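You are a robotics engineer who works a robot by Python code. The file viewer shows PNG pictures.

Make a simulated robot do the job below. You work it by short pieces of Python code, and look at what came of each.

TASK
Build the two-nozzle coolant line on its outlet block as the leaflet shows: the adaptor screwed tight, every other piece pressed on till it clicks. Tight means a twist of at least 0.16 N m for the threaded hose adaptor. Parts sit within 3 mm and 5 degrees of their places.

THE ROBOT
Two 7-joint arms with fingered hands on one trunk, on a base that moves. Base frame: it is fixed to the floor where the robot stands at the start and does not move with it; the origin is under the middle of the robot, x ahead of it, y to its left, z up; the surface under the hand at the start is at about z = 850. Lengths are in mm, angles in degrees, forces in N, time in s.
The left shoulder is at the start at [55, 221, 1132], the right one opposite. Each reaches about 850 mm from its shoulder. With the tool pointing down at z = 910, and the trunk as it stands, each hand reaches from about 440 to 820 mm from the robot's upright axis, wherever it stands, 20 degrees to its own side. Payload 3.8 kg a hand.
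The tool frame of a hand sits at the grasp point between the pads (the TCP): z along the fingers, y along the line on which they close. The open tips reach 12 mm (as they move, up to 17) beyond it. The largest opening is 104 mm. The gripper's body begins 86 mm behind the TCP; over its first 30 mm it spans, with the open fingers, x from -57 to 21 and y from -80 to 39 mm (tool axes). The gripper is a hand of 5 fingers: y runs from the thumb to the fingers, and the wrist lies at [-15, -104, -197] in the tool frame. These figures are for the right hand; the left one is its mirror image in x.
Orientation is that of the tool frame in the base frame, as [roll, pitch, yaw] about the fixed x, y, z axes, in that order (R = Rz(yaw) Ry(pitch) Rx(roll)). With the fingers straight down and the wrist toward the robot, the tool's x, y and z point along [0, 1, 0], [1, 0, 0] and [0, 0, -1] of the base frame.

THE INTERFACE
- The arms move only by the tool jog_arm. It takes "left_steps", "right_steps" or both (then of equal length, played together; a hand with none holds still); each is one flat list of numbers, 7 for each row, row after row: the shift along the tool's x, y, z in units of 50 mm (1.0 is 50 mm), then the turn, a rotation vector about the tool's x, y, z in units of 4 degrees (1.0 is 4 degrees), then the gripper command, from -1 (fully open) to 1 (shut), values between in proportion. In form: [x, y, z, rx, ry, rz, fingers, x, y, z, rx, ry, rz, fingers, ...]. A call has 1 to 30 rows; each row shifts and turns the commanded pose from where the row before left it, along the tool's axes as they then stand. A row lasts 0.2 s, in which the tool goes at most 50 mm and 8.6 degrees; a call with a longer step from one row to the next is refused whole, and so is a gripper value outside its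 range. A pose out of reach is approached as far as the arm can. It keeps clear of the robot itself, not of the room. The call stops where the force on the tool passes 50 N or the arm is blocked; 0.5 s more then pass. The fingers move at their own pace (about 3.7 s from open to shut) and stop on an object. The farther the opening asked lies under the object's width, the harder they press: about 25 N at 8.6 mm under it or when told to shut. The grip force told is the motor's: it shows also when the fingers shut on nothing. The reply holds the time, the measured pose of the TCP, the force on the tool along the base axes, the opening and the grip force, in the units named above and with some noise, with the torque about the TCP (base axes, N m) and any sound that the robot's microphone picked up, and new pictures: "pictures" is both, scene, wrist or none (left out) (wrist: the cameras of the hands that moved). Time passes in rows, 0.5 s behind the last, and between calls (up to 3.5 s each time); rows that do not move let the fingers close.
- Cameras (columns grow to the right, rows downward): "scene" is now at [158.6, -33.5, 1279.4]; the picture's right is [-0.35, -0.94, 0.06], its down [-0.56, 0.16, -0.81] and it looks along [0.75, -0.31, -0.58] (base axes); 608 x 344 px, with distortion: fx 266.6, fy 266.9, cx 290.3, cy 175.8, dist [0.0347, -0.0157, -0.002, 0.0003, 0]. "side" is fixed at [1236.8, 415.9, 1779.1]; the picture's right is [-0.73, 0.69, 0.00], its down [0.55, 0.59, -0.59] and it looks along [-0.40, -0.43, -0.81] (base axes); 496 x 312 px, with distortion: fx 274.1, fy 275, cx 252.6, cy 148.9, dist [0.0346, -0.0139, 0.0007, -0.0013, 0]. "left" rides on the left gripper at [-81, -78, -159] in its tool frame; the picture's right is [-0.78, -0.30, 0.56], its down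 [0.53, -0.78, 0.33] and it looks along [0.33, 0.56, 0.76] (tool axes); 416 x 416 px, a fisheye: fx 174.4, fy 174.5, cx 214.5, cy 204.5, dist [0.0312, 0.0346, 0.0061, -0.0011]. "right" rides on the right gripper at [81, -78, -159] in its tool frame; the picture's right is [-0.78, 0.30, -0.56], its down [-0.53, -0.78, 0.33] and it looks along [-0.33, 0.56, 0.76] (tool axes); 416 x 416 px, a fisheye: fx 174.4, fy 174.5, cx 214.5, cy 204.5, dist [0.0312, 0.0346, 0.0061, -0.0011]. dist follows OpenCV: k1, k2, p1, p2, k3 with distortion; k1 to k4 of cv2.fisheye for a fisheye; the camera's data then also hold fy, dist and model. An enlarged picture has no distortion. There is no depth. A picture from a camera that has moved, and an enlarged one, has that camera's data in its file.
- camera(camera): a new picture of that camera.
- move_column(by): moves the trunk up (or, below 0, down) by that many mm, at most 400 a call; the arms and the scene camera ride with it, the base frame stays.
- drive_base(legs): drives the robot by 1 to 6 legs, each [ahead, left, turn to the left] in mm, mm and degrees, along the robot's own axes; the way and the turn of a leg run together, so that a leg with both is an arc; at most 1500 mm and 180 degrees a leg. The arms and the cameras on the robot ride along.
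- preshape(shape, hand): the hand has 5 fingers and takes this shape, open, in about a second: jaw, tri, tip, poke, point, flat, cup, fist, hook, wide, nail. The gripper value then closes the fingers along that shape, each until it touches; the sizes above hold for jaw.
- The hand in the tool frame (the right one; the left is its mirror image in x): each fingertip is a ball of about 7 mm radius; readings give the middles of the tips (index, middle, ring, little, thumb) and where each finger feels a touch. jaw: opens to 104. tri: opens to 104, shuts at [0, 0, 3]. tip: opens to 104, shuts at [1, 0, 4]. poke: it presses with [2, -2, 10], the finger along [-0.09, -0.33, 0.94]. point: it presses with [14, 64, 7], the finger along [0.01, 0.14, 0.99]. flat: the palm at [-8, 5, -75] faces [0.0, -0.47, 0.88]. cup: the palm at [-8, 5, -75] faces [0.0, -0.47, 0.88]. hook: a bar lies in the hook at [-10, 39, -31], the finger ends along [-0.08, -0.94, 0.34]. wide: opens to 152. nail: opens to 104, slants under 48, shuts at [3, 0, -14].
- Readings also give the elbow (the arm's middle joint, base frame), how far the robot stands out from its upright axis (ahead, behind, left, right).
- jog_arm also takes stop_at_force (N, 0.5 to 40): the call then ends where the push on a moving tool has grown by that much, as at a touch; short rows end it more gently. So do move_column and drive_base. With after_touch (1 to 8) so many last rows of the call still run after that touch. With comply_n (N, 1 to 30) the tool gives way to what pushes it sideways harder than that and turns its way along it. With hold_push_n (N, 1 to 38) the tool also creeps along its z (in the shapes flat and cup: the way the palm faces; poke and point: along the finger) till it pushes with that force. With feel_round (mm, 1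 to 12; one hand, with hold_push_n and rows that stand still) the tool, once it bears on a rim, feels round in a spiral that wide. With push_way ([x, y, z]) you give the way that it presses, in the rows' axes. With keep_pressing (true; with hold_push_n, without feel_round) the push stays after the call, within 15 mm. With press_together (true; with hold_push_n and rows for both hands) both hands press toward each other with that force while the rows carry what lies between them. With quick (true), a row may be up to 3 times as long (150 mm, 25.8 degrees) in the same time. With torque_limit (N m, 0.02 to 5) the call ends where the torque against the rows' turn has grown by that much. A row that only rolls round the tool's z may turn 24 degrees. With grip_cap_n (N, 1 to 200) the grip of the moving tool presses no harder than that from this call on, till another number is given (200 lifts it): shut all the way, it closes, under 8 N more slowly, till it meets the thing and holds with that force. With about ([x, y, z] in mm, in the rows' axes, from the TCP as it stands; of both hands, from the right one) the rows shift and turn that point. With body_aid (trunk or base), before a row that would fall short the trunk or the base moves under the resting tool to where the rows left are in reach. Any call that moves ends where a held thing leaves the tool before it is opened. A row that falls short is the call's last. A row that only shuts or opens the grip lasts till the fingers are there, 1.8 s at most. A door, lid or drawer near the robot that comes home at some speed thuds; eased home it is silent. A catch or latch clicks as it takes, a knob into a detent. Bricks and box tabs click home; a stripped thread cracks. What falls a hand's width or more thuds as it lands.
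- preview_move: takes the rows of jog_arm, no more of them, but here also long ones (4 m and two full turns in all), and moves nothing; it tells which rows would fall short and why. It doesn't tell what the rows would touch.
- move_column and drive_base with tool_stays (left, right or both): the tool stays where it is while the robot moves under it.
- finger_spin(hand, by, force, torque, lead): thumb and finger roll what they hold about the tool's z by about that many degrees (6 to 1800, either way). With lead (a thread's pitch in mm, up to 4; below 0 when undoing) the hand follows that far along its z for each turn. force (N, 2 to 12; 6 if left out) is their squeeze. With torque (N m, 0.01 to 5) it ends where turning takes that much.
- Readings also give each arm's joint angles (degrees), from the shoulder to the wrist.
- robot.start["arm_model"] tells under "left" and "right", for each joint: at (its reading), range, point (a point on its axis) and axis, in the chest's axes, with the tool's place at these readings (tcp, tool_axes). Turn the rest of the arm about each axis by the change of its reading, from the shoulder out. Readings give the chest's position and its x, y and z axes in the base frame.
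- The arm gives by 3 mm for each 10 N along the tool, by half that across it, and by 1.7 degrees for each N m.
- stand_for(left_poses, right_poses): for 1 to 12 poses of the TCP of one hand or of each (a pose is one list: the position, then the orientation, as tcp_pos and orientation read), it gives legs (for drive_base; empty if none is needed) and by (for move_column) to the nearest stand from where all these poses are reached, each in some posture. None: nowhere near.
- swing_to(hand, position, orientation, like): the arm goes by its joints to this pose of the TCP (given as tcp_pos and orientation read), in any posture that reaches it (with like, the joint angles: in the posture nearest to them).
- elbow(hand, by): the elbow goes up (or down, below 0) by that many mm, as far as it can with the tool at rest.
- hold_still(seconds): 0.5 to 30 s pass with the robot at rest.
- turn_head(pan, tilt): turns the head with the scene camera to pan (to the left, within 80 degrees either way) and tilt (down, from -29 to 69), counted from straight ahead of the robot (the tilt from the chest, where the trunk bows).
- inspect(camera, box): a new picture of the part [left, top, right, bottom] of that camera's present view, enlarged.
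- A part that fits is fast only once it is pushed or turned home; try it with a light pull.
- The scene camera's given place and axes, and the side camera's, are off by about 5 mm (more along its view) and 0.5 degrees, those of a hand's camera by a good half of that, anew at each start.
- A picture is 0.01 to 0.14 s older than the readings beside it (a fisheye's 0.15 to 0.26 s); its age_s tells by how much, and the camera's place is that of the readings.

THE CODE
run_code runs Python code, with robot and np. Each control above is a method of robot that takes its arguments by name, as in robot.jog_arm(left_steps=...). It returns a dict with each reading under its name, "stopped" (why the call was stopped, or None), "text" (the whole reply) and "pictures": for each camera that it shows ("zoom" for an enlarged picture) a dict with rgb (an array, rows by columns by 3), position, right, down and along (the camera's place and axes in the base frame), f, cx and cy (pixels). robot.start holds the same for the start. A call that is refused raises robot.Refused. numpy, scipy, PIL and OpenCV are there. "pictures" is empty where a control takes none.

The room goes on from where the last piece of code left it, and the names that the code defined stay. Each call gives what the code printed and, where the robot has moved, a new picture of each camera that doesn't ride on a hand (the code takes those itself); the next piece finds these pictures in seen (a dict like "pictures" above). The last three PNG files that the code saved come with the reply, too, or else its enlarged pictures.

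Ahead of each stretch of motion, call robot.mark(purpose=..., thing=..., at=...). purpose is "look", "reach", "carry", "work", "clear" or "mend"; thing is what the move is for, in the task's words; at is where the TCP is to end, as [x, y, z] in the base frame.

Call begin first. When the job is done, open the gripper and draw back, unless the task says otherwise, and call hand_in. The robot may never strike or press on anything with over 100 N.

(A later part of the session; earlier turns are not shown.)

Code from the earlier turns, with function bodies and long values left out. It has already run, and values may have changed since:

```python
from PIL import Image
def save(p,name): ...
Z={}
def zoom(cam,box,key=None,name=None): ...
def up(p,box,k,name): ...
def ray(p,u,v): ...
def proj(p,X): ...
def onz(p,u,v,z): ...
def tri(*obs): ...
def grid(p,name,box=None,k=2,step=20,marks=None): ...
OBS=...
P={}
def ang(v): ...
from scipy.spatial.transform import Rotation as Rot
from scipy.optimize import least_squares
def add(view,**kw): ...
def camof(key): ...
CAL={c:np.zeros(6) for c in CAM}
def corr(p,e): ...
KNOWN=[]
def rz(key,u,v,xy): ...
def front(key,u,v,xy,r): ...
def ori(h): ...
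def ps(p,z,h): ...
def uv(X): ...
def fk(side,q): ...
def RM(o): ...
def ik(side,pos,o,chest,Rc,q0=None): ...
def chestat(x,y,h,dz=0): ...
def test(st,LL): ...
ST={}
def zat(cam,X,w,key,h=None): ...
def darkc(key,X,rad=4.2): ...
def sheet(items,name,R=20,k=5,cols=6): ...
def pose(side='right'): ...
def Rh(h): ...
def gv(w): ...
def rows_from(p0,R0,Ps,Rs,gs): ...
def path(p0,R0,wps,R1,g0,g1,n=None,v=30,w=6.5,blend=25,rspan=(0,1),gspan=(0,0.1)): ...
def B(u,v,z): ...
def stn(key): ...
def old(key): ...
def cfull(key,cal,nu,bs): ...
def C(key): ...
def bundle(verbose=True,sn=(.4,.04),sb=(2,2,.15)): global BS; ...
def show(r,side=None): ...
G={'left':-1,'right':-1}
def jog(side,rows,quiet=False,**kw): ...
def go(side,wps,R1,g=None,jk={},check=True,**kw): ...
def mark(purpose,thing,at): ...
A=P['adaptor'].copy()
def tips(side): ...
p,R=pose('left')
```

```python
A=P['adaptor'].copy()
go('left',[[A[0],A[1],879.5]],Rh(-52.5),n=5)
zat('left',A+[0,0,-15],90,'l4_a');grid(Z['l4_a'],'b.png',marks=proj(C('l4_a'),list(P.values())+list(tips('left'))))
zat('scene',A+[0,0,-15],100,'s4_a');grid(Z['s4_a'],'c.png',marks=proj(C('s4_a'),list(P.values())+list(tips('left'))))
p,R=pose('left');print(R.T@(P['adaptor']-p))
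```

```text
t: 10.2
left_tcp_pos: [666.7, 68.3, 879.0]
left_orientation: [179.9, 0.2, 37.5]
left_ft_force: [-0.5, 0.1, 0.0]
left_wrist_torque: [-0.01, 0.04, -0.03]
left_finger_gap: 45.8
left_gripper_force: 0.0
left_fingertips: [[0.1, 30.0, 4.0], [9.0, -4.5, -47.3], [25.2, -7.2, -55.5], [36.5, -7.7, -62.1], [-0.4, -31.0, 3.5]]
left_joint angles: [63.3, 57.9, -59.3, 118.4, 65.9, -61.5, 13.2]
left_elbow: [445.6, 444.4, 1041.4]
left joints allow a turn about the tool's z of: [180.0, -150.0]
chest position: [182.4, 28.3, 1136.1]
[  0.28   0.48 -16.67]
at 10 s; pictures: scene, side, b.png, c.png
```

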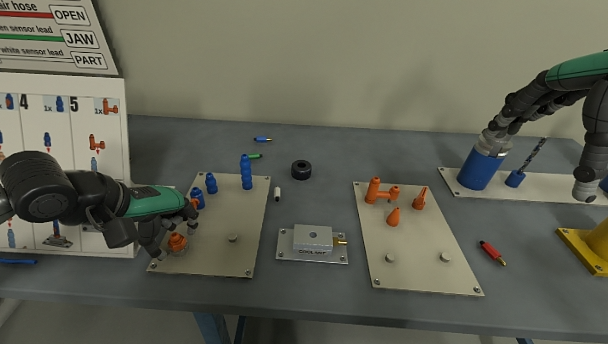

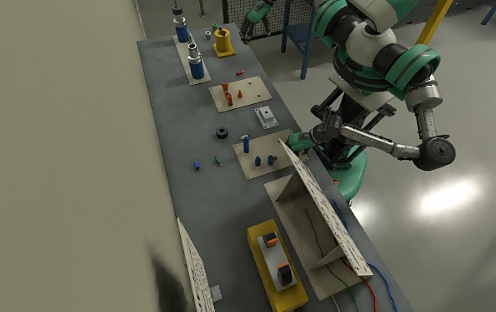

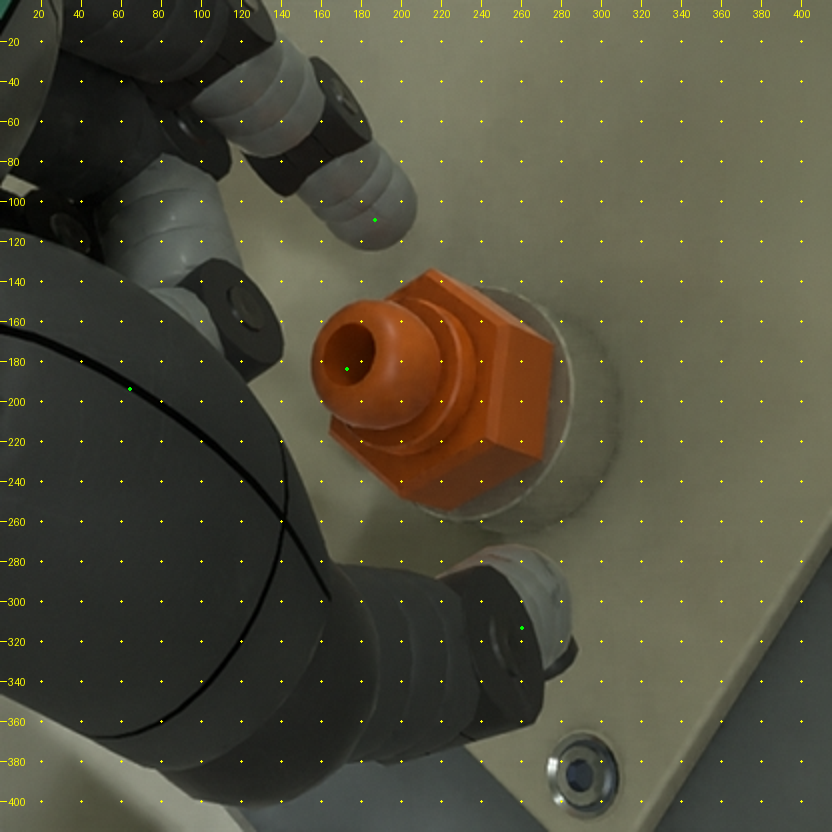

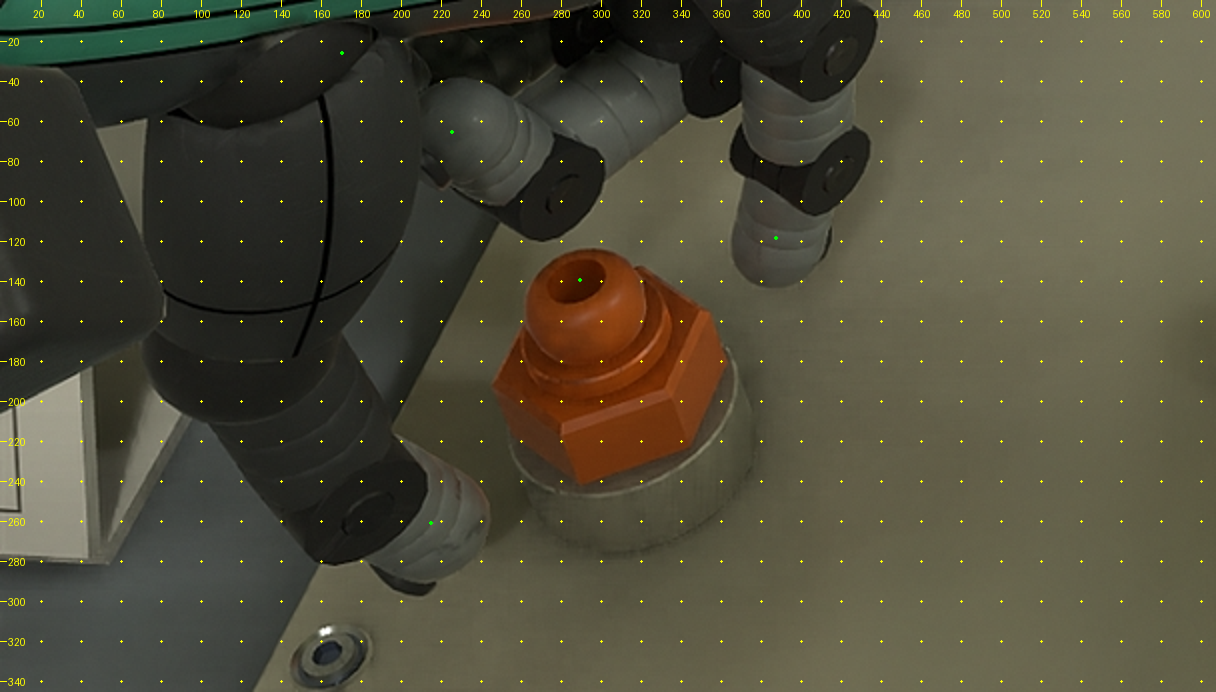

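```python
def hold(g,n=1): return [0,0,0,0,0,0,g]*n
jog('left',hold(gv(14),3),grip_cap_n=15)
zat('left',A+[0,0,-15],90,'l5_a');grid(Z['l5_a'],'b.png',marks=proj(C('l5_a'),list(P.values())+list(tips('left'))))
zat('scene',A+[0,0,-15],100,'s5_a');grid(Z['s5_a'],'c.png',marks=proj(C('s5_a'),list(P.values())+list(tips('left'))))
```

```text
t: 11.9
left_tcp_pos: [666.7, 68.2, 879.0]
left_orientation: [179.9, 0.1, 37.5]
left_ft_force: [-0.4, 0.9, -0.2]
left_mean force: [0.34, 0.05, 0.09]
left_wrist_torque: [-0.02, 0.0, 0.02]
left_finger_gap: 26.1
left_gripper_force: 6.7
left_fingertips: [[0.3, 17.8, 4.6], [9.5, -3.6, -54.5], [25.1, -8.2, -62.7], [36.6, -6.0, -67.9], [0.4, -20.7, 1.9]]
left_touch: [[-1.7, 14.5, 4.2], -, -, -, [-1.2, -15.5, 1.7]]
left_joint angles: [63.3, 57.9, -59.3, 118.4, 65.8, -61.5, 13.2]
left_elbow: [445.6, 444.4, 1041.4]
left joints allow a turn about the tool's z of: [180.0, -150.0]
chest position: [182.4, 28.2, 1136.1]
at 12 s; pictures: scene, side, b.png, c.png
```

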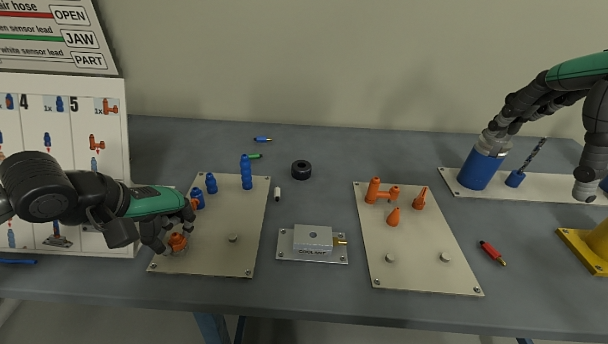

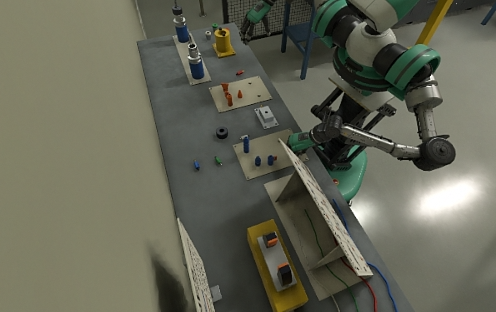

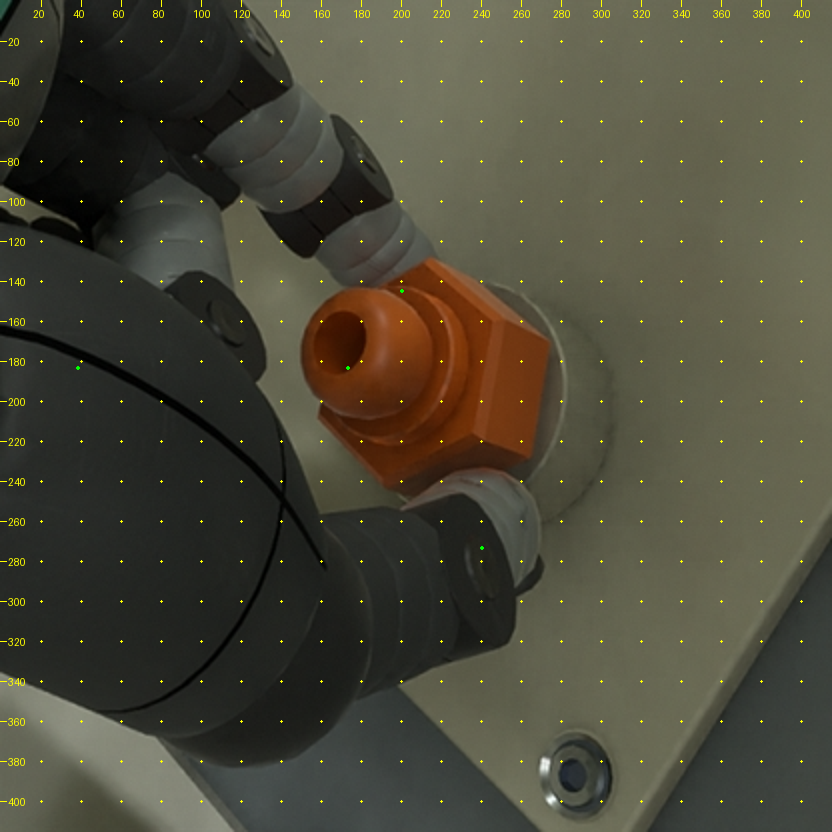

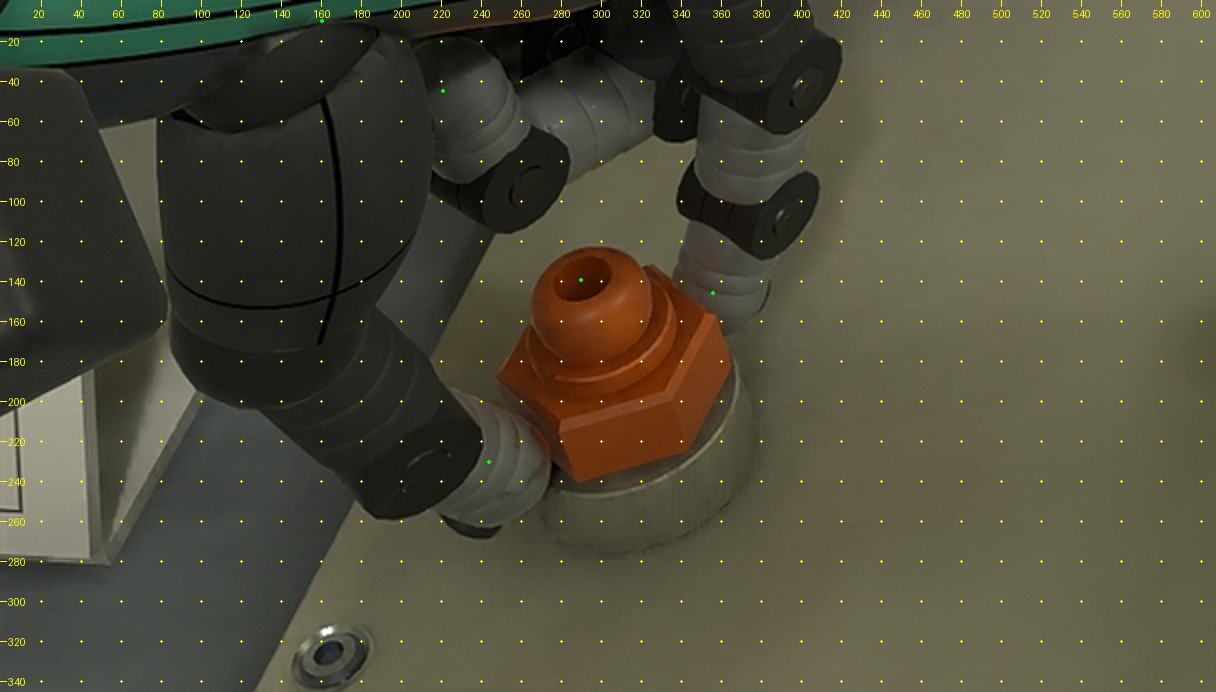

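```python
H=P['hole'].copy();p,R=pose('left')
mark('carry','threaded hose adaptor',[H[0],H[1],905])
go('left',[[p[0],p[1],945],[H[0],H[1],945],[H[0],H[1],917]],Rh(-52.5),v=22,blend=28)
zat('left',H+[0,0,25],100,'l6_a');grid(Z['l6_a'],'a.png',marks=proj(C('l6_a'),list(P.values())+list(tips('left'))))
zat('scene',H+[0,0,20],100,'s6_a');grid(Z['s6_a'],'b.png',marks=proj(C('s6_a'),list(P.values())+list(tips('left'))))
zat('right',H+[0,0,20],65,'r6_a');grid(Z['r6_a'],'c.png',marks=proj(C('r6_a'),list(P.values())+list(tips('left'))))
```

```text
t: 14.3
left_tcp_pos: [637.7, -33.9, 945.4]
left_orientation: [-179.9, 0.2, 37.3]
left_ft_force: [0.1, -0.1, -1.1]
left_wrist_torque: [0.03, -0.04, -0.02]
left_finger_gap: 17.0
left_gripper_force: 1.6
left_fingertips: [[-1.2, 12.8, 4.0], [8.7, -3.9, -48.0], [24.5, -7.0, -56.0], [35.7, -9.4, -61.4], [-0.1, -15.9, 1.5]]
left_joint angles: [74.2, 39.4, -61.7, 117.1, 60.8, -75.7, 27.7]
left_elbow: [509.0, 361.3, 1045.6]
left joints allow a turn about the tool's z of: [190.0, -150.0]
chest position: [181.2, 27.4, 1137.4]
stopped in row 11 (left hand): the held thing left the tool; the commanded pose is now the measured one
STOPPED stopped in row 11 (left hand): the held thing left the tool; the commanded pose is now the measured one
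at 15 s; pictures: scene, side, a.png, b.png, c.png
```

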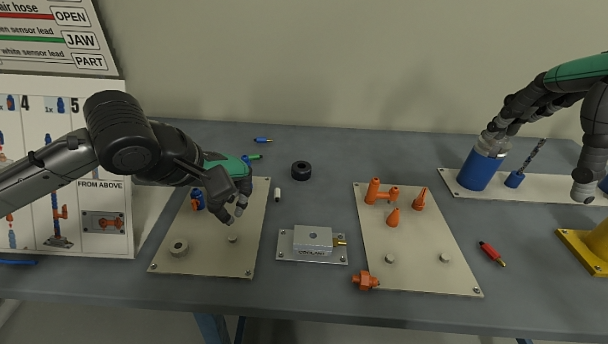

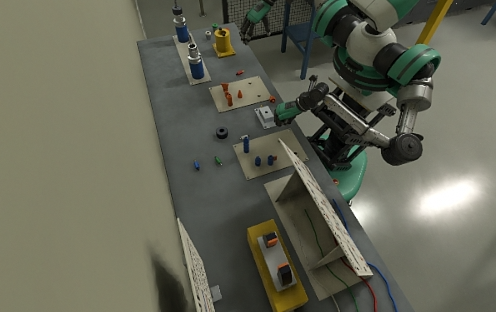

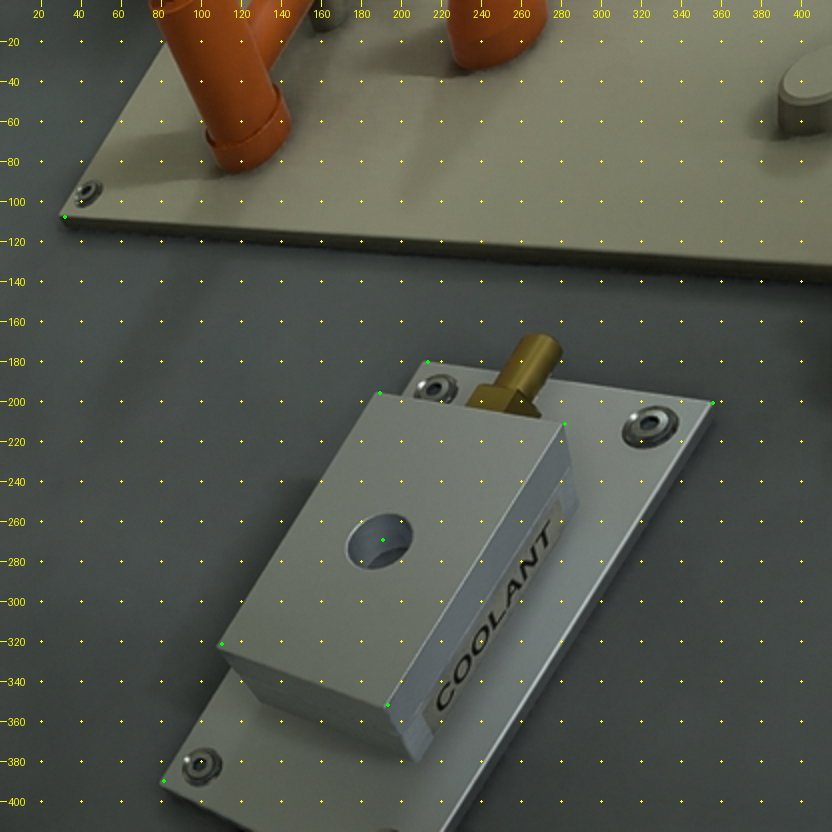

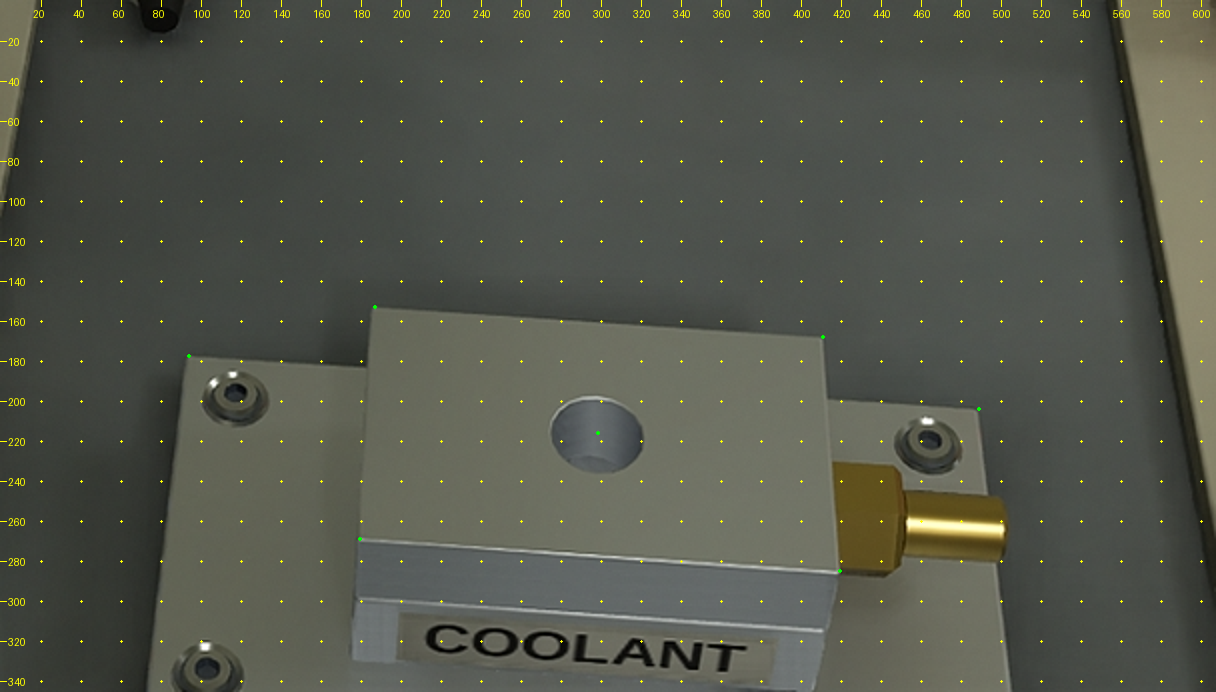

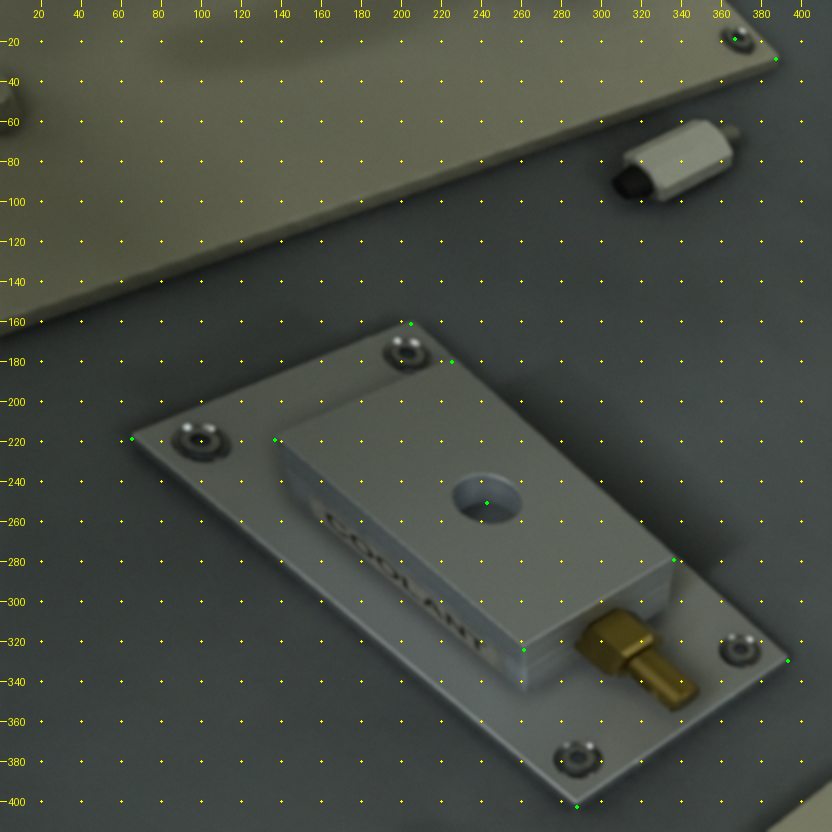

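```python
s=corr(seen['scene'],CAL['scene']);X=onz(s,365,280,863);print(X,uv(X))
zat('scene',X,100,'s7_a');grid(Z['s7_a'],'a.png',box=(170,70,440,290),k=4,step=10)
zat('right',X,65,'r7_a');grid(Z['r7_a'],'b.png',box=(100,100,320,320),k=4,step=10)
zat('left',X,65,'l7_a');grid(Z['l7_a'],'c.png',box=(80,80,340,340),k=4,step=10)
```

```text
[ 503.75 -220.13  863.  ] [-69.63 -87.64 863.  ]
at 15 s; pictures: a.png, b.png, c.png
```

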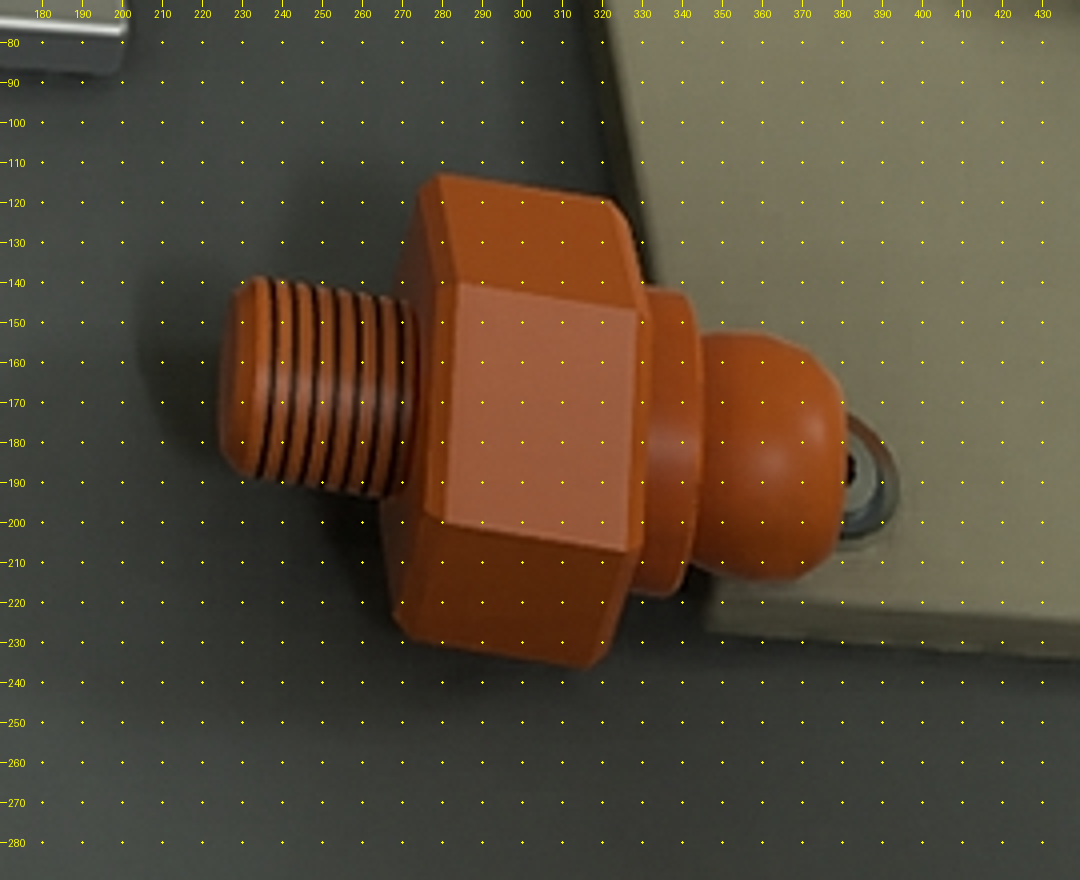

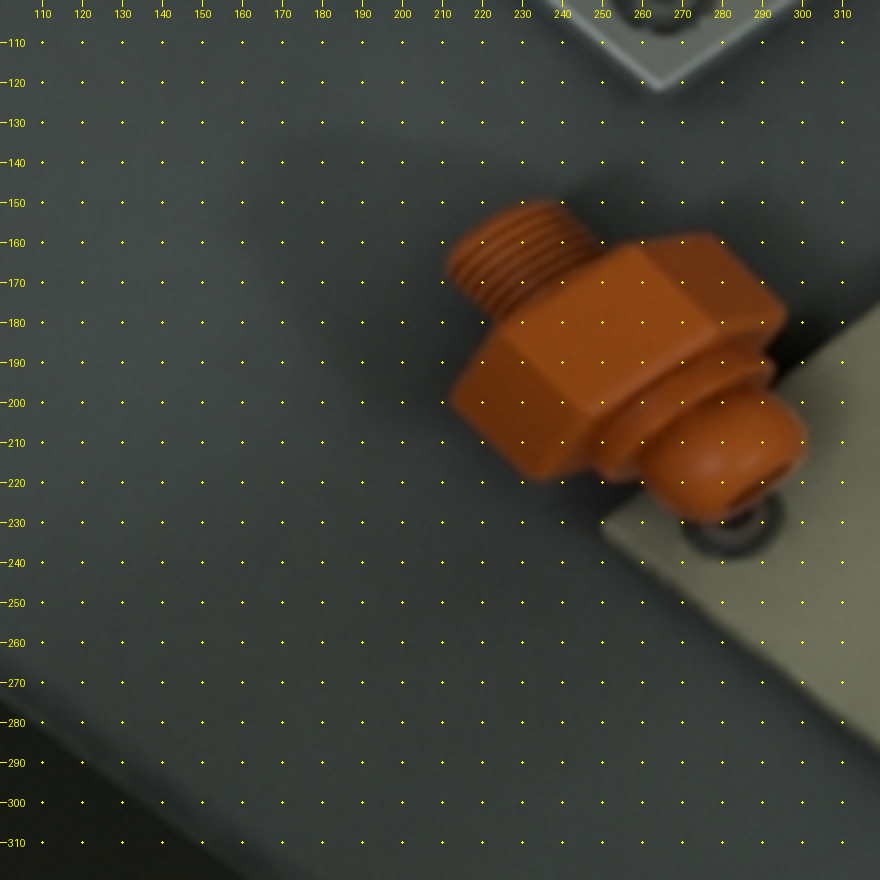

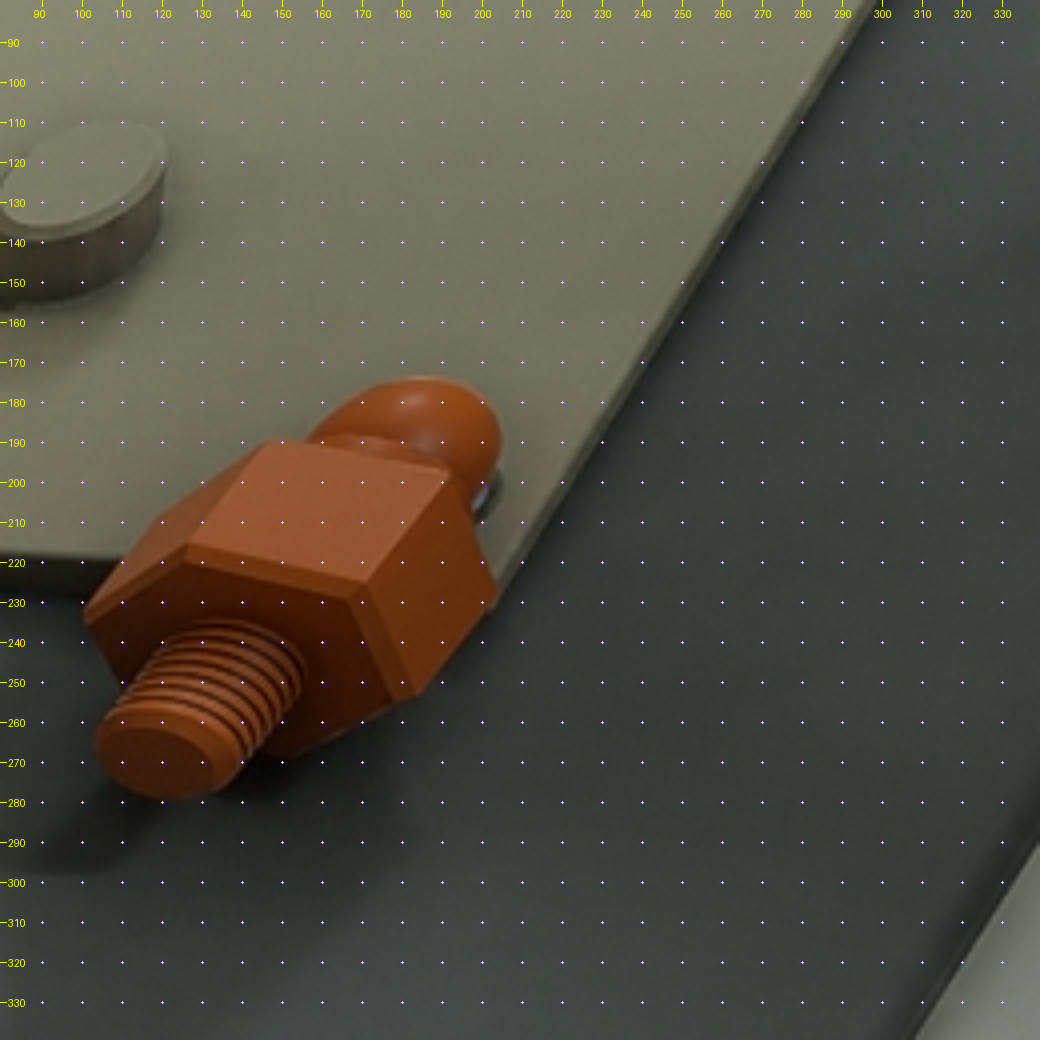

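```python
add('s7_a',T1=(284,140.3),T2=(328.5,147),T3=(326,207.5),T4=(280.5,200))
add('l7_a',T1=(126.5,215),T2=(146,189),T3=(191.5,196.3),T4=(170.3,225))
add('r7_a',T1=(257,160),T2=(278.5,181),T3=(246,201),T4=(224,181),p_nr=(264,121.5))
Z['l7_b']=Z['l6_a'];Z['s7_b']=Z['s6_a'];Z['r7_b']=Z['r6_a']
add('l7_b',hole=(189,269.8),b_fl=(108,322.3),b_fr=(187.3,195.5),b_nl=(191.7,352.7),b_nr=(280.7,211),p_fl=(79.7,390.3),p_fr=(211.3,179.7),p_nr=(355,200.3),Rcorner_fl=(29.5,107.3))
add('s7_b',hole=(298.2,216.8),b_fl=(186,152.8),b_fr=(410.7,168.2),b_nl=(178.7,269),b_nr=(419.5,285.5),p_fl=(93,177.3),p_fr=(489,204))
add('r7_b',hole=(243,247.7),b_nl=(137,216.7),b_nr=(261,321),p_nl=(65.5,216),p_nr=(287.5,399.7),p_fl=(205,159.3))
bundle()
T=np.array([P['T%d'%i] for i in (1,2,3,4)]);a=(T[0]+T[3]-T[1]-T[2]);print(a/2,ang(a),ang(T[0]+T[1]-T[2]-T[3]),np.linalg.norm(T[0]+T[1]-T[2]-T[3])/2)
HC=T.mean(0)-[0,0,13];print('hex centre',HC,uv(HC))
ha=ang(T[0]+T[1]-T[2]-T[3])
def Rlean(h,al,be=0):
    u=np.array([np.cos(np.radians(h)),np.sin(np.radians(h)),0]);a=np.array([-u[1],u[0],0]);k=np.array([0,0,1.]);al,be=np.radians([al,be])
    y=np.cos(be)*u-np.sin(be)*k;w=-k*np.cos(be)-u*np.sin(be);z=np.cos(al)*w+np.sin(al)*a
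    return np.stack([np.cross(y,z),y,z],1)
def eul(R): return Rot.from_matrix(R).as_euler('xyz',degrees=True)
ch,Rc=np.array(ST['chest position']),np.array(ST['chest axes']).T
for al in (25,35,45):
    q,e,m=ik('left',HC,eul(Rlean(ha,al,20)),ch,Rc,ST['left_joint angles']);pts=fk('left',q)[2];print(al,np.round(q),round(e,1),round(m),uv(ch+Rc@pts[3]),uv(ch+Rc@pts[5]))
    for h in (-23,0):
        q,e,m=ik('left',H+[0,0,15],eul(Rlean(h,al-90,0)),ch,Rc,ST['left_joint angles']);pts=fk('left',q)[2];print('   place',h,np.round(q),round(e,1),round(m),uv(ch+Rc@pts[3]),uv(ch+Rc@pts[5]))
print([uv(t) for t in tips('right')])
```

```text
scene [-2.08 -5.14  3.14 -0.47 -0.49 -0.75] [0.66 0.83 0.89 0.06 0.08 0.06]
side [ 1.56 -2.18 -0.05  0.2   0.16 -0.02] [1.92 1.74 2.04 0.08 0.09 0.08]
left [ 1.97  0.86 -4.79 -0.04 -0.43  0.28] [0.59 0.57 0.96 0.06 0.06 0.07]
right [ 1.14  0.54 -0.69 -0.67  0.52 -0.02] [0.92 0.82 1.04 0.09 0.08 0.08]
BS [ 0.8   2.15 -0.11] [0.45 0.55 0.04]
l0 [ 1.12 -0.4   0.08 -0.09  0.12 -0.18]
l2 [-0.42  0.24  0.58 -0.04 -0.02 -0.03]
l3 [-1.65 -0.51 -1.44 -0.02  0.04 -0.29]
l7 [ 1.05  0.71  0.69  0.15 -0.15  0.5 ]
r0 [-0.57 -1.91  1.53  0.12 -0.01 -0.1 ]
r2 [-0.13  0.21  0.4  -0.02  0.01 -0.02]
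r7 [ 0.76  1.73 -1.94 -0.13  0.02  0.12]
s0 [ 0.36  0.17 -1.1   0.03  0.08  0.16]
s1 [-0.38  0.65 -0.78  0.07  0.07  0.27]
s2 [-0.77  0.44 -0.91  0.02  0.1   0.25]
s3 [-0.22 -0.34 -0.04  0.03 -0.02  0.02]
s7 [ 0.98 -1.01  2.85 -0.16 -0.24 -0.7 ]
adaptor [665.    68.77 898.67] [0.63 0.47 1.03]
valve [766.28  26.23 906.21] [0.72 0.54 1.04]
short [805.68  -5.67 905.99] [0.76 0.58 1.04]
long [795.67 -84.   946.47] [0.79 0.59 1.01]
hole [ 599.68 -163.9   886.25] [0.66 0.57 1.03]
Y [ 668.72 -333.54  922.38] [0.86 0.79 1.02]
Yb [ 650.71 -375.95  900.81] [0.9  0.86 1.04]
round [ 599.38 -342.88  898.38] [0.83 0.8  1.04]
Lcorner_nr [569.74 -42.44 855.49] [0.62 0.52 1.08]
T1 [ 514.05 -218.3   873.92] [0.69 0.65 1.07]
T2 [ 508.54 -229.34  873.43] [0.7  0.66 1.07]
T3 [ 495.17 -221.71  871.14] [0.69 0.65 1.08]
T4 [ 500.87 -210.88  870.85] [0.68 0.64 1.08]
cost 4163.843070503929 352 tray 269.04457584420817 179.5389937889368
  big b_nr d_block [1.98 2.53]
  big p_fr l0_block [-1.41 -3.04]
  big T1 l7_a [4.57 8.77]
  big T2 l7_a [3.65 8.62]
  big T3 l7_a [ 4.62 13.7 ]
  big T4 l7_a [ 5.42 12.82]
  big hole l7_b [-2.52 -6.68]
  big b_fl l7_b [-0.83 -4.9 ]
  big b_fr l7_b [-4.47 -6.03]
  big b_nl l7_b [-1.02 -6.78]
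  big b_nr l7_b [-4.74 -9.3 ]
  big p_fl l7_b [ 1.12 -2.83]
  big p_fr l7_b [-4.48 -6.1 ]
  big Rcorner_fl l7_b [-2.58  0.89]
  big p_nr l7_b [-1.45 -9.21]
  big Yb r0_right [-2.81 -2.26]
  big Rcorner_fl r0_right [-2.5  -1.58]
  big p_nr r7_a [ 2.9  -7.62]
  big T1 r7_a [-1.86  6.79]
  big T2 r7_a [-2.64  3.99]
  big T3 r7_a [-4.77  7.57]
  big T4 r7_a [-3.    8.42]
  big hole r7_b [ 1.28 -2.74]
  big b_nl r7_b [ 2.89 -2.82]
  big b_nr r7_b [ 2.74 -4.37]
  big p_nl r7_b [ 3.03 -1.46]
  big p_nr r7_b [ 1.9  -5.43]
  big p_nr s0_block [-1.5   3.74]
  big p_nr s1_block [-2.53  2.17]
  big p_nr s2_block [-2.14  3.74]
  big T1 s7_a [  3.01 -10.53]
  big T2 s7_a [ 4.94 -8.81]
  big T3 s7_a [  8.35 -14.13]
  big T4 s7_a [  5.86 -14.01]
  big hole s7_b [-3.67  7.43]
  big b_fl s7_b [-2.42  3.73]
  big b_fr s7_b [-1.4   9.65]
  big b_nl s7_b [-6.62  5.9 ]
  big b_nr s7_b [-5.25 12.46]
  big p_fl s7_b [-2.69  0.69]
  big p_fr s7_b [-1.17 11.43]
[ 5.6  10.93  0.1 ] 62.869660254150006 -29.548602271375433 15.493357719045969
hex centre [ 504.66 -220.06  859.34] [-65.83 -88.59 859.34]
25 [ 97. -22. -99.  72.  68. -96.  63.] 0.1 1 [-187.72  162.08 1119.12] [-108.59 -153.67 1068.98]
   place -23 [ 40.  30. -52. 109.  55. -34.  62.] 0.0 35 [-349.59  392.97  913.25] [-100.74  184.13  967.46]
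   place 0 [ 22.  18. -45. 120.   5. -46.  92.] 0.0 24 [-406.48  324.32  858.23] [-164.96  128.84  967.47]
35 [  83.  -23.  -90.   72.   45. -109.   52.] 13.7 0 [-198.55  155.72 1059.68] [-123.11 -164.89 1058.54]
   place -23 [ 45.  29. -55. 111.  47. -43.  68.] 0.0 33 [-329.94  394.57  926.6 ] [-100.79  169.2   998.54]
   place 0 [ 30.  18. -50. 120.   6. -59.  93.] 0.0 24 [-370.36  334.34  872.84] [-159.17  115.08  998.55]
45 [  79.  -23.  -90.   74.   36. -113.   45.] 31.1 0 [-204.17  154.45 1042.21] [-140.58 -168.7  1045.56]
   place -23 [ 54.  29. -60. 113.  42. -52.  73.] 0.0 31 [-303.31  397.41  950.18] [-100.86  149.1  1026.56]
   place 0 [ 41.  19. -57. 119.   9. -71.  95.] 0.0 25 [-325.94  345.31  899.58] [-151.38   96.55 1026.57]
[array([  16.08, -213.78, 1101.4 ]), array([  20.87, -229.92, 1099.4 ]), array([  24.52, -246.83, 1103.6 ]), array([  26.65, -261.93, 1122.4 ]), array([ -96.52, -245.82, 1101.  ])]
at 15 s; pictures: none, as the robot has not moved
```

```python
for k in ('T1','T2','T3','T4'): OBS.pop(k);P.pop(k)
bundle()
sE=[(279.5,112.5),(284,140.3),(280.5,200),(273,229)]
lE=[(100.5,232),(126.5,215),(170.3,225),(183.5,253.5)]
rE=[(277,158),(257,160),(224,181),(212,199.5)]
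for nm,E,key in (('l',lE,'l7_a'),('r',rE,'r7_a')):
  for sh in (-1,0,1):
    for i in range(4):
        if 0<=i+sh<4:
            X,res=tri((C('s7_a'),*sE[i]),(C(key),*E[i+sh]));print(nm,sh,i,uv(X),round(res[0],2))
X=np.array([503.75,-220.13,863])
zat('scene',X,100,'s8_a');grid(Z['s8_a'],'a.png',box=(170,70,440,290),k=4,step=10)
zat('side',X,50,'d_ad');grid(Z['d_ad'],'b.png',box=(180,100,320,220),k=6,step=10)
zat('left',X,65,'l8_a');grid(Z['l8_a'],'c.png',box=(80,80,340,340),k=4,step=10)
```

```text
scene [-2.83 -2.36  2.94 -0.19 -0.32 -0.48] [0.66 0.83 0.9  0.06 0.08 0.06]
side [ 2.11 -0.5  -4.79  0.11 -0.03  0.06] [1.92 1.74 2.05 0.08 0.09 0.08]
left [ 0.21  0.46 -1.8  -0.05 -0.13 -0.06] [0.59 0.57 0.97 0.06 0.06 0.07]
right [ 2.19  1.43  5.35 -0.31  0.38 -0.17] [0.93 0.82 1.06 0.09 0.08 0.08]
BS [-0.17  0.32 -0.03] [0.45 0.56 0.04]
l0 [ 1.19 -0.19  0.11 -0.01  0.05  0.02]
l2 [-0.67  0.18  0.42  0.01 -0.05  0.04]
l3 [-1.05  0.17 -1.02 -0.   -0.03 -0.09]
l7 [ 0.55 -0.15  0.46 -0.01  0.03  0.03]
r0 [ 0.04 -0.98  0.01  0.05  0.01  0.03]
r2 [-0.04  0.47  0.15 -0.04  0.01 -0.01]
r7 [ 0.1   0.58 -0.07 -0.02 -0.   -0.03]
s0 [ 0.23  0.19 -0.52 -0.02  0.   -0.02]
s1 [-0.5   0.01  0.08 -0.01 -0.02  0.  ]
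s2 [ 0.11 -0.07  0.17  0.01  0.01  0.01]
s3 [ 0.11 -0.14  0.07  0.01  0.01  0.  ]
s7 [ 0.   -0.03  0.22  0.   -0.   -0.01]
adaptor [667.29  68.12 895.95] [0.63 0.47 1.03]
valve [768.9   25.36 903.99] [0.72 0.54 1.04]
short [808.5   -6.66 903.91] [0.77 0.58 1.04]
long [798.68 -85.2  944.05] [0.79 0.6  1.01]
hole [ 602.07 -165.96  883.  ] [0.67 0.57 1.03]
Y [ 671.52 -336.68  919.65] [0.87 0.8  1.02]
Yb [ 653.37 -379.32  898.03] [0.91 0.87 1.04]
round [ 601.7  -346.05  895.46] [0.84 0.81 1.04]
Lcorner_nr [571.82 -44.04 852.57] [0.63 0.52 1.08]
cost 225.48930824200266 340 tray 270.2740351670116 180.41914710646674
  big b_nr d_block [2.13 2.85]
l -1 1 [-48.96 -88.81 855.12] 5.63
l -1 2 [-63.36 -86.61 862.01] 12.81
l -1 3 [-77.61 -81.31 866.6 ] 10.09
l 0 0 [-48.87 -84.74 863.42] 2.52
l 0 1 [-59.42 -83.95 871.83] 5.48
l 0 2 [-74.98 -81.71 869.72] 6.33
l 0 3 [-79.72 -80.37 858.87] 4.09
l 1 0 [-59.08 -80.14 879.41] 2.49
l 1 1 [-72.16 -77.6  882.07] 0.55
l 1 2 [-77.68 -79.95 863.66] 0.37
r -1 1 [-47.48 -84.83 849.98] 4.65
r -1 2 [-56.38 -81.22 841.72] 9.65
r -1 3 [-69.96 -78.66 844.07] 6.19
r 0 0 [-46.41 -84.32 857.31] 1.37
r 0 1 [-55.34 -82.07 861.21] 3.66
r 0 2 [-70.   -79.91 855.72] 3.85
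r 0 3 [-75.88 -80.06 847.24] 1.67
r 1 0 [-54.24 -81.62 868.32] 0.49
r 1 1 [-68.98 -80.78 875.4 ] 1.66
r 1 2 [-75.94 -81.25 859.17] 0.52
at 15 s; pictures: a.png, b.png, c.png
```

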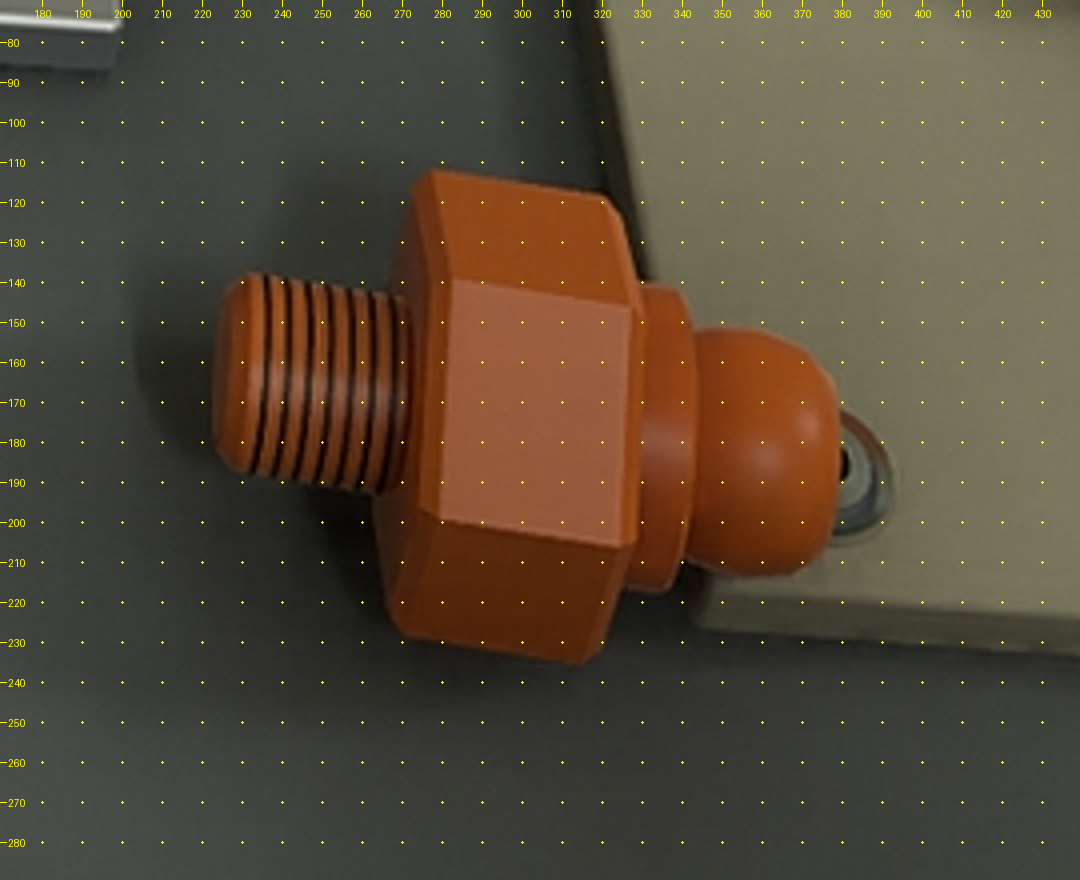

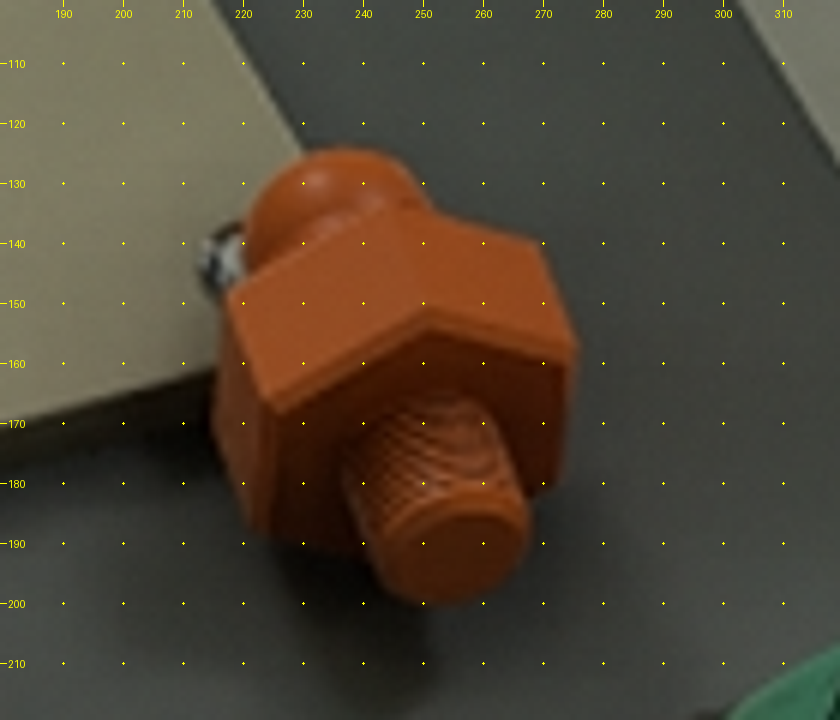

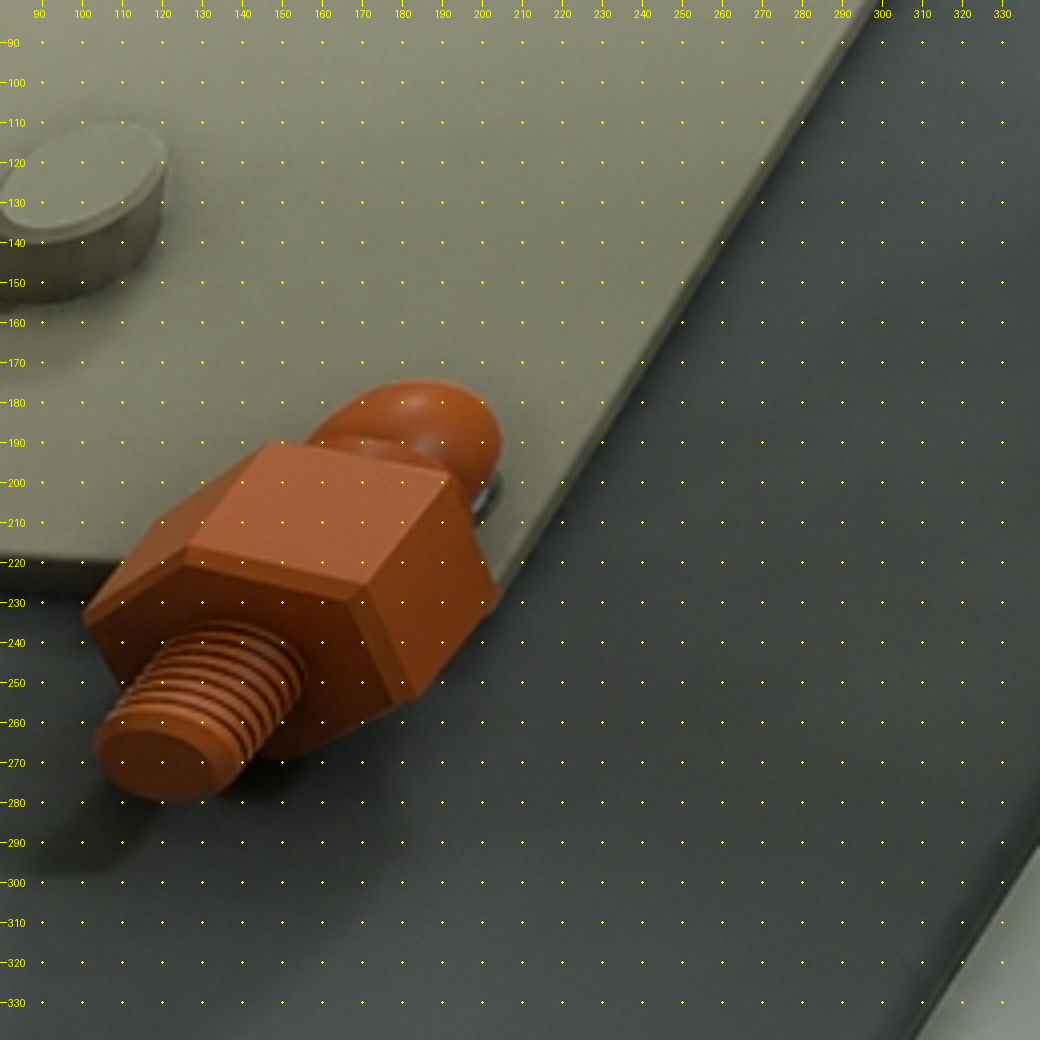

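```python
import os
print(sorted(os.listdir('.'))[-32:])
for k in ('s7_a','s8_a','l7_a','l8_a','r7_a','d_ad'): print(k,Z[k]['age_s'])
def hexpts(x,idx):
    c=B(x[0],x[1],x[2]);h=np.radians(x[3]);u=np.array([np.cos(h),np.sin(h),0]);a=np.array([-u[1],u[0],0])
    return np.array([c+s*6*a+15*(np.sin(np.radians(x[4]+60*i))*u+np.cos(np.radians(x[4]+60*i))*np.array([0,0,1])) for i,s in idx])
D={'s7_a':[(1,1,279.5,112.5),(0,1,284,140.3),(-1,1,280.5,200),(-2,1,273,229),(1,-1,322,119),(0,-1,328.5,147),(-1,-1,326,207.5),(-2,-1,317,236.5)],
'l7_a':[(2,1,100.5,232),(1,1,126.5,215),(0,1,170.3,225),(-1,1,183.5,253.5),(1,-1,146,189),(0,-1,191.5,196.3),(-1,-1,204,227)],
'r7_a':[(0,1,257,160),(-1,1,224,181),(-2,1,212,199.5),(1,1,277,158),(0,-1,278.5,181),(-1,-1,246,201),(1,-1,296.5,177),(-2,-1,232.5,219)],
'd_ad':[(1,1,224,165),(0,1,251,150),(-1,1,276,157),(1,-1,217,148),(0,-1,243.5,133),(-1,-1,269,140)]}
for k,d in D.items():
    d=np.array(d);q=C(k)
    s=least_squares(lambda x:np.append((proj(q,hexpts(x,d[:,:2]))-d[:,2:]).ravel(),(x[2]-863.5)/0.5),[-66,-88,863,-27,0]);print(k,s.x,np.abs(s.fun).max())
```

```text
['.link', '.mark', '.new', '.shown', 'a.png', 'b.png', 'c.png', 'now.json', 'pics', 'printed.txt']
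s7_a 0.05
s8_a 0.05
l7_a 0.21
l8_a 0.21
r7_a 0.247
d_ad 0.042
s7_a [-69.85 -85.24 863.4  -28.71   0.11] 2.5586296075912287
l7_a [-62.62 -89.57 863.5  -28.82 -36.65] 1.2006585799632603
r7_a [-62.35 -89.35 863.53 -28.13  24.62] 1.469732680927109
d_ad [-66.11 -82.58 863.5  -29.75  -0.99] 0.5694116386648602
at 15 s; pictures: none, as the robot has not moved
```

```python
fs=sorted(os.listdir('pics'));print(fs[-45:])
```

```text
['088_zoom.png', '089_scene.json', '089_scene.png', '089_side.json', '089_side.png', '092_left.json', '092_left.png', '093_zoom.json', '093_zoom.png', '094_scene.json', '094_scene.png', '095_zoom.json', '095_zoom.png', '096_right.json', '096_right.png', '097_zoom.json', '097_zoom.png', '098_scene.json', '098_scene.png', '098_side.json', '098_side.png', '099_scene.json', '099_scene.png', '100_zoom.json', '100_zoom.png', '101_right.json', '101_right.png', '102_zoom.json', '102_zoom.png', '103_left.json', '103_left.png', '104_zoom.json', '104_zoom.png', '105_scene.json', '105_scene.png', '106_zoom.json', '106_zoom.png', '107_side.json', '107_side.png', '108_zoom.json', '108_zoom.png', '109_left.json', '109_left.png', '110_zoom.json', '110_zoom.png']
at 15 s; pictures: none, as the robot has not moved
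```

```python
X=np.array([503.75,-220.13,861])
S=Image.new('RGB',(1200,800))
for j,(cam,f0,f1) in enumerate([('scene','094_scene','105_scene'),('left','092_left','109_left'),('right','096_right','101_right')]):
    p=robot.camera(camera=cam)['pictures'][cam];c=proj(corr(p,CAL[cam]),X).astype(int)
    for i,f in enumerate((f0,f1)):
        S.paste(Image.open('pics/'+f+'.png').crop((c[0]-40,c[1]-40,c[0]+40,c[1]+40)).resize((400,400),Image.BICUBIC),(400*j,400*i))
S.save('a.png')
print(open('pics/094_scene.json').read(),open('pics/105_scene.json').read())
```

```text
{"position": [322.0, -14.0, 1274.9], "right": [-0.3404, -0.9399, 0.0274], "down": [-0.5982, 0.194, -0.7775], "along": [0.7254, -0.2811, -0.6283], "f": 266.6, "cx": 290.3, "cy": 175.8, "fy": 266.9, "dist": [0.0347, -0.0157, -0.002, 0.0003, 0], "model": "radial", "age_s": 0.05} {"position": [322.0, -14.0, 1274.9], "right": [-0.3404, -0.9399, 0.0274], "down": [-0.5982, 0.194, -0.7775], "along": [0.7254, -0.2811, -0.6283], "f": 266.6, "cx": 290.3, "cy": 175.8, "fy": 266.9, "dist": [0.0347, -0.0157, -0.002, 0.0003, 0], "model": "radial", "age_s": 0.05}
at 15 s; pictures: a.png
```

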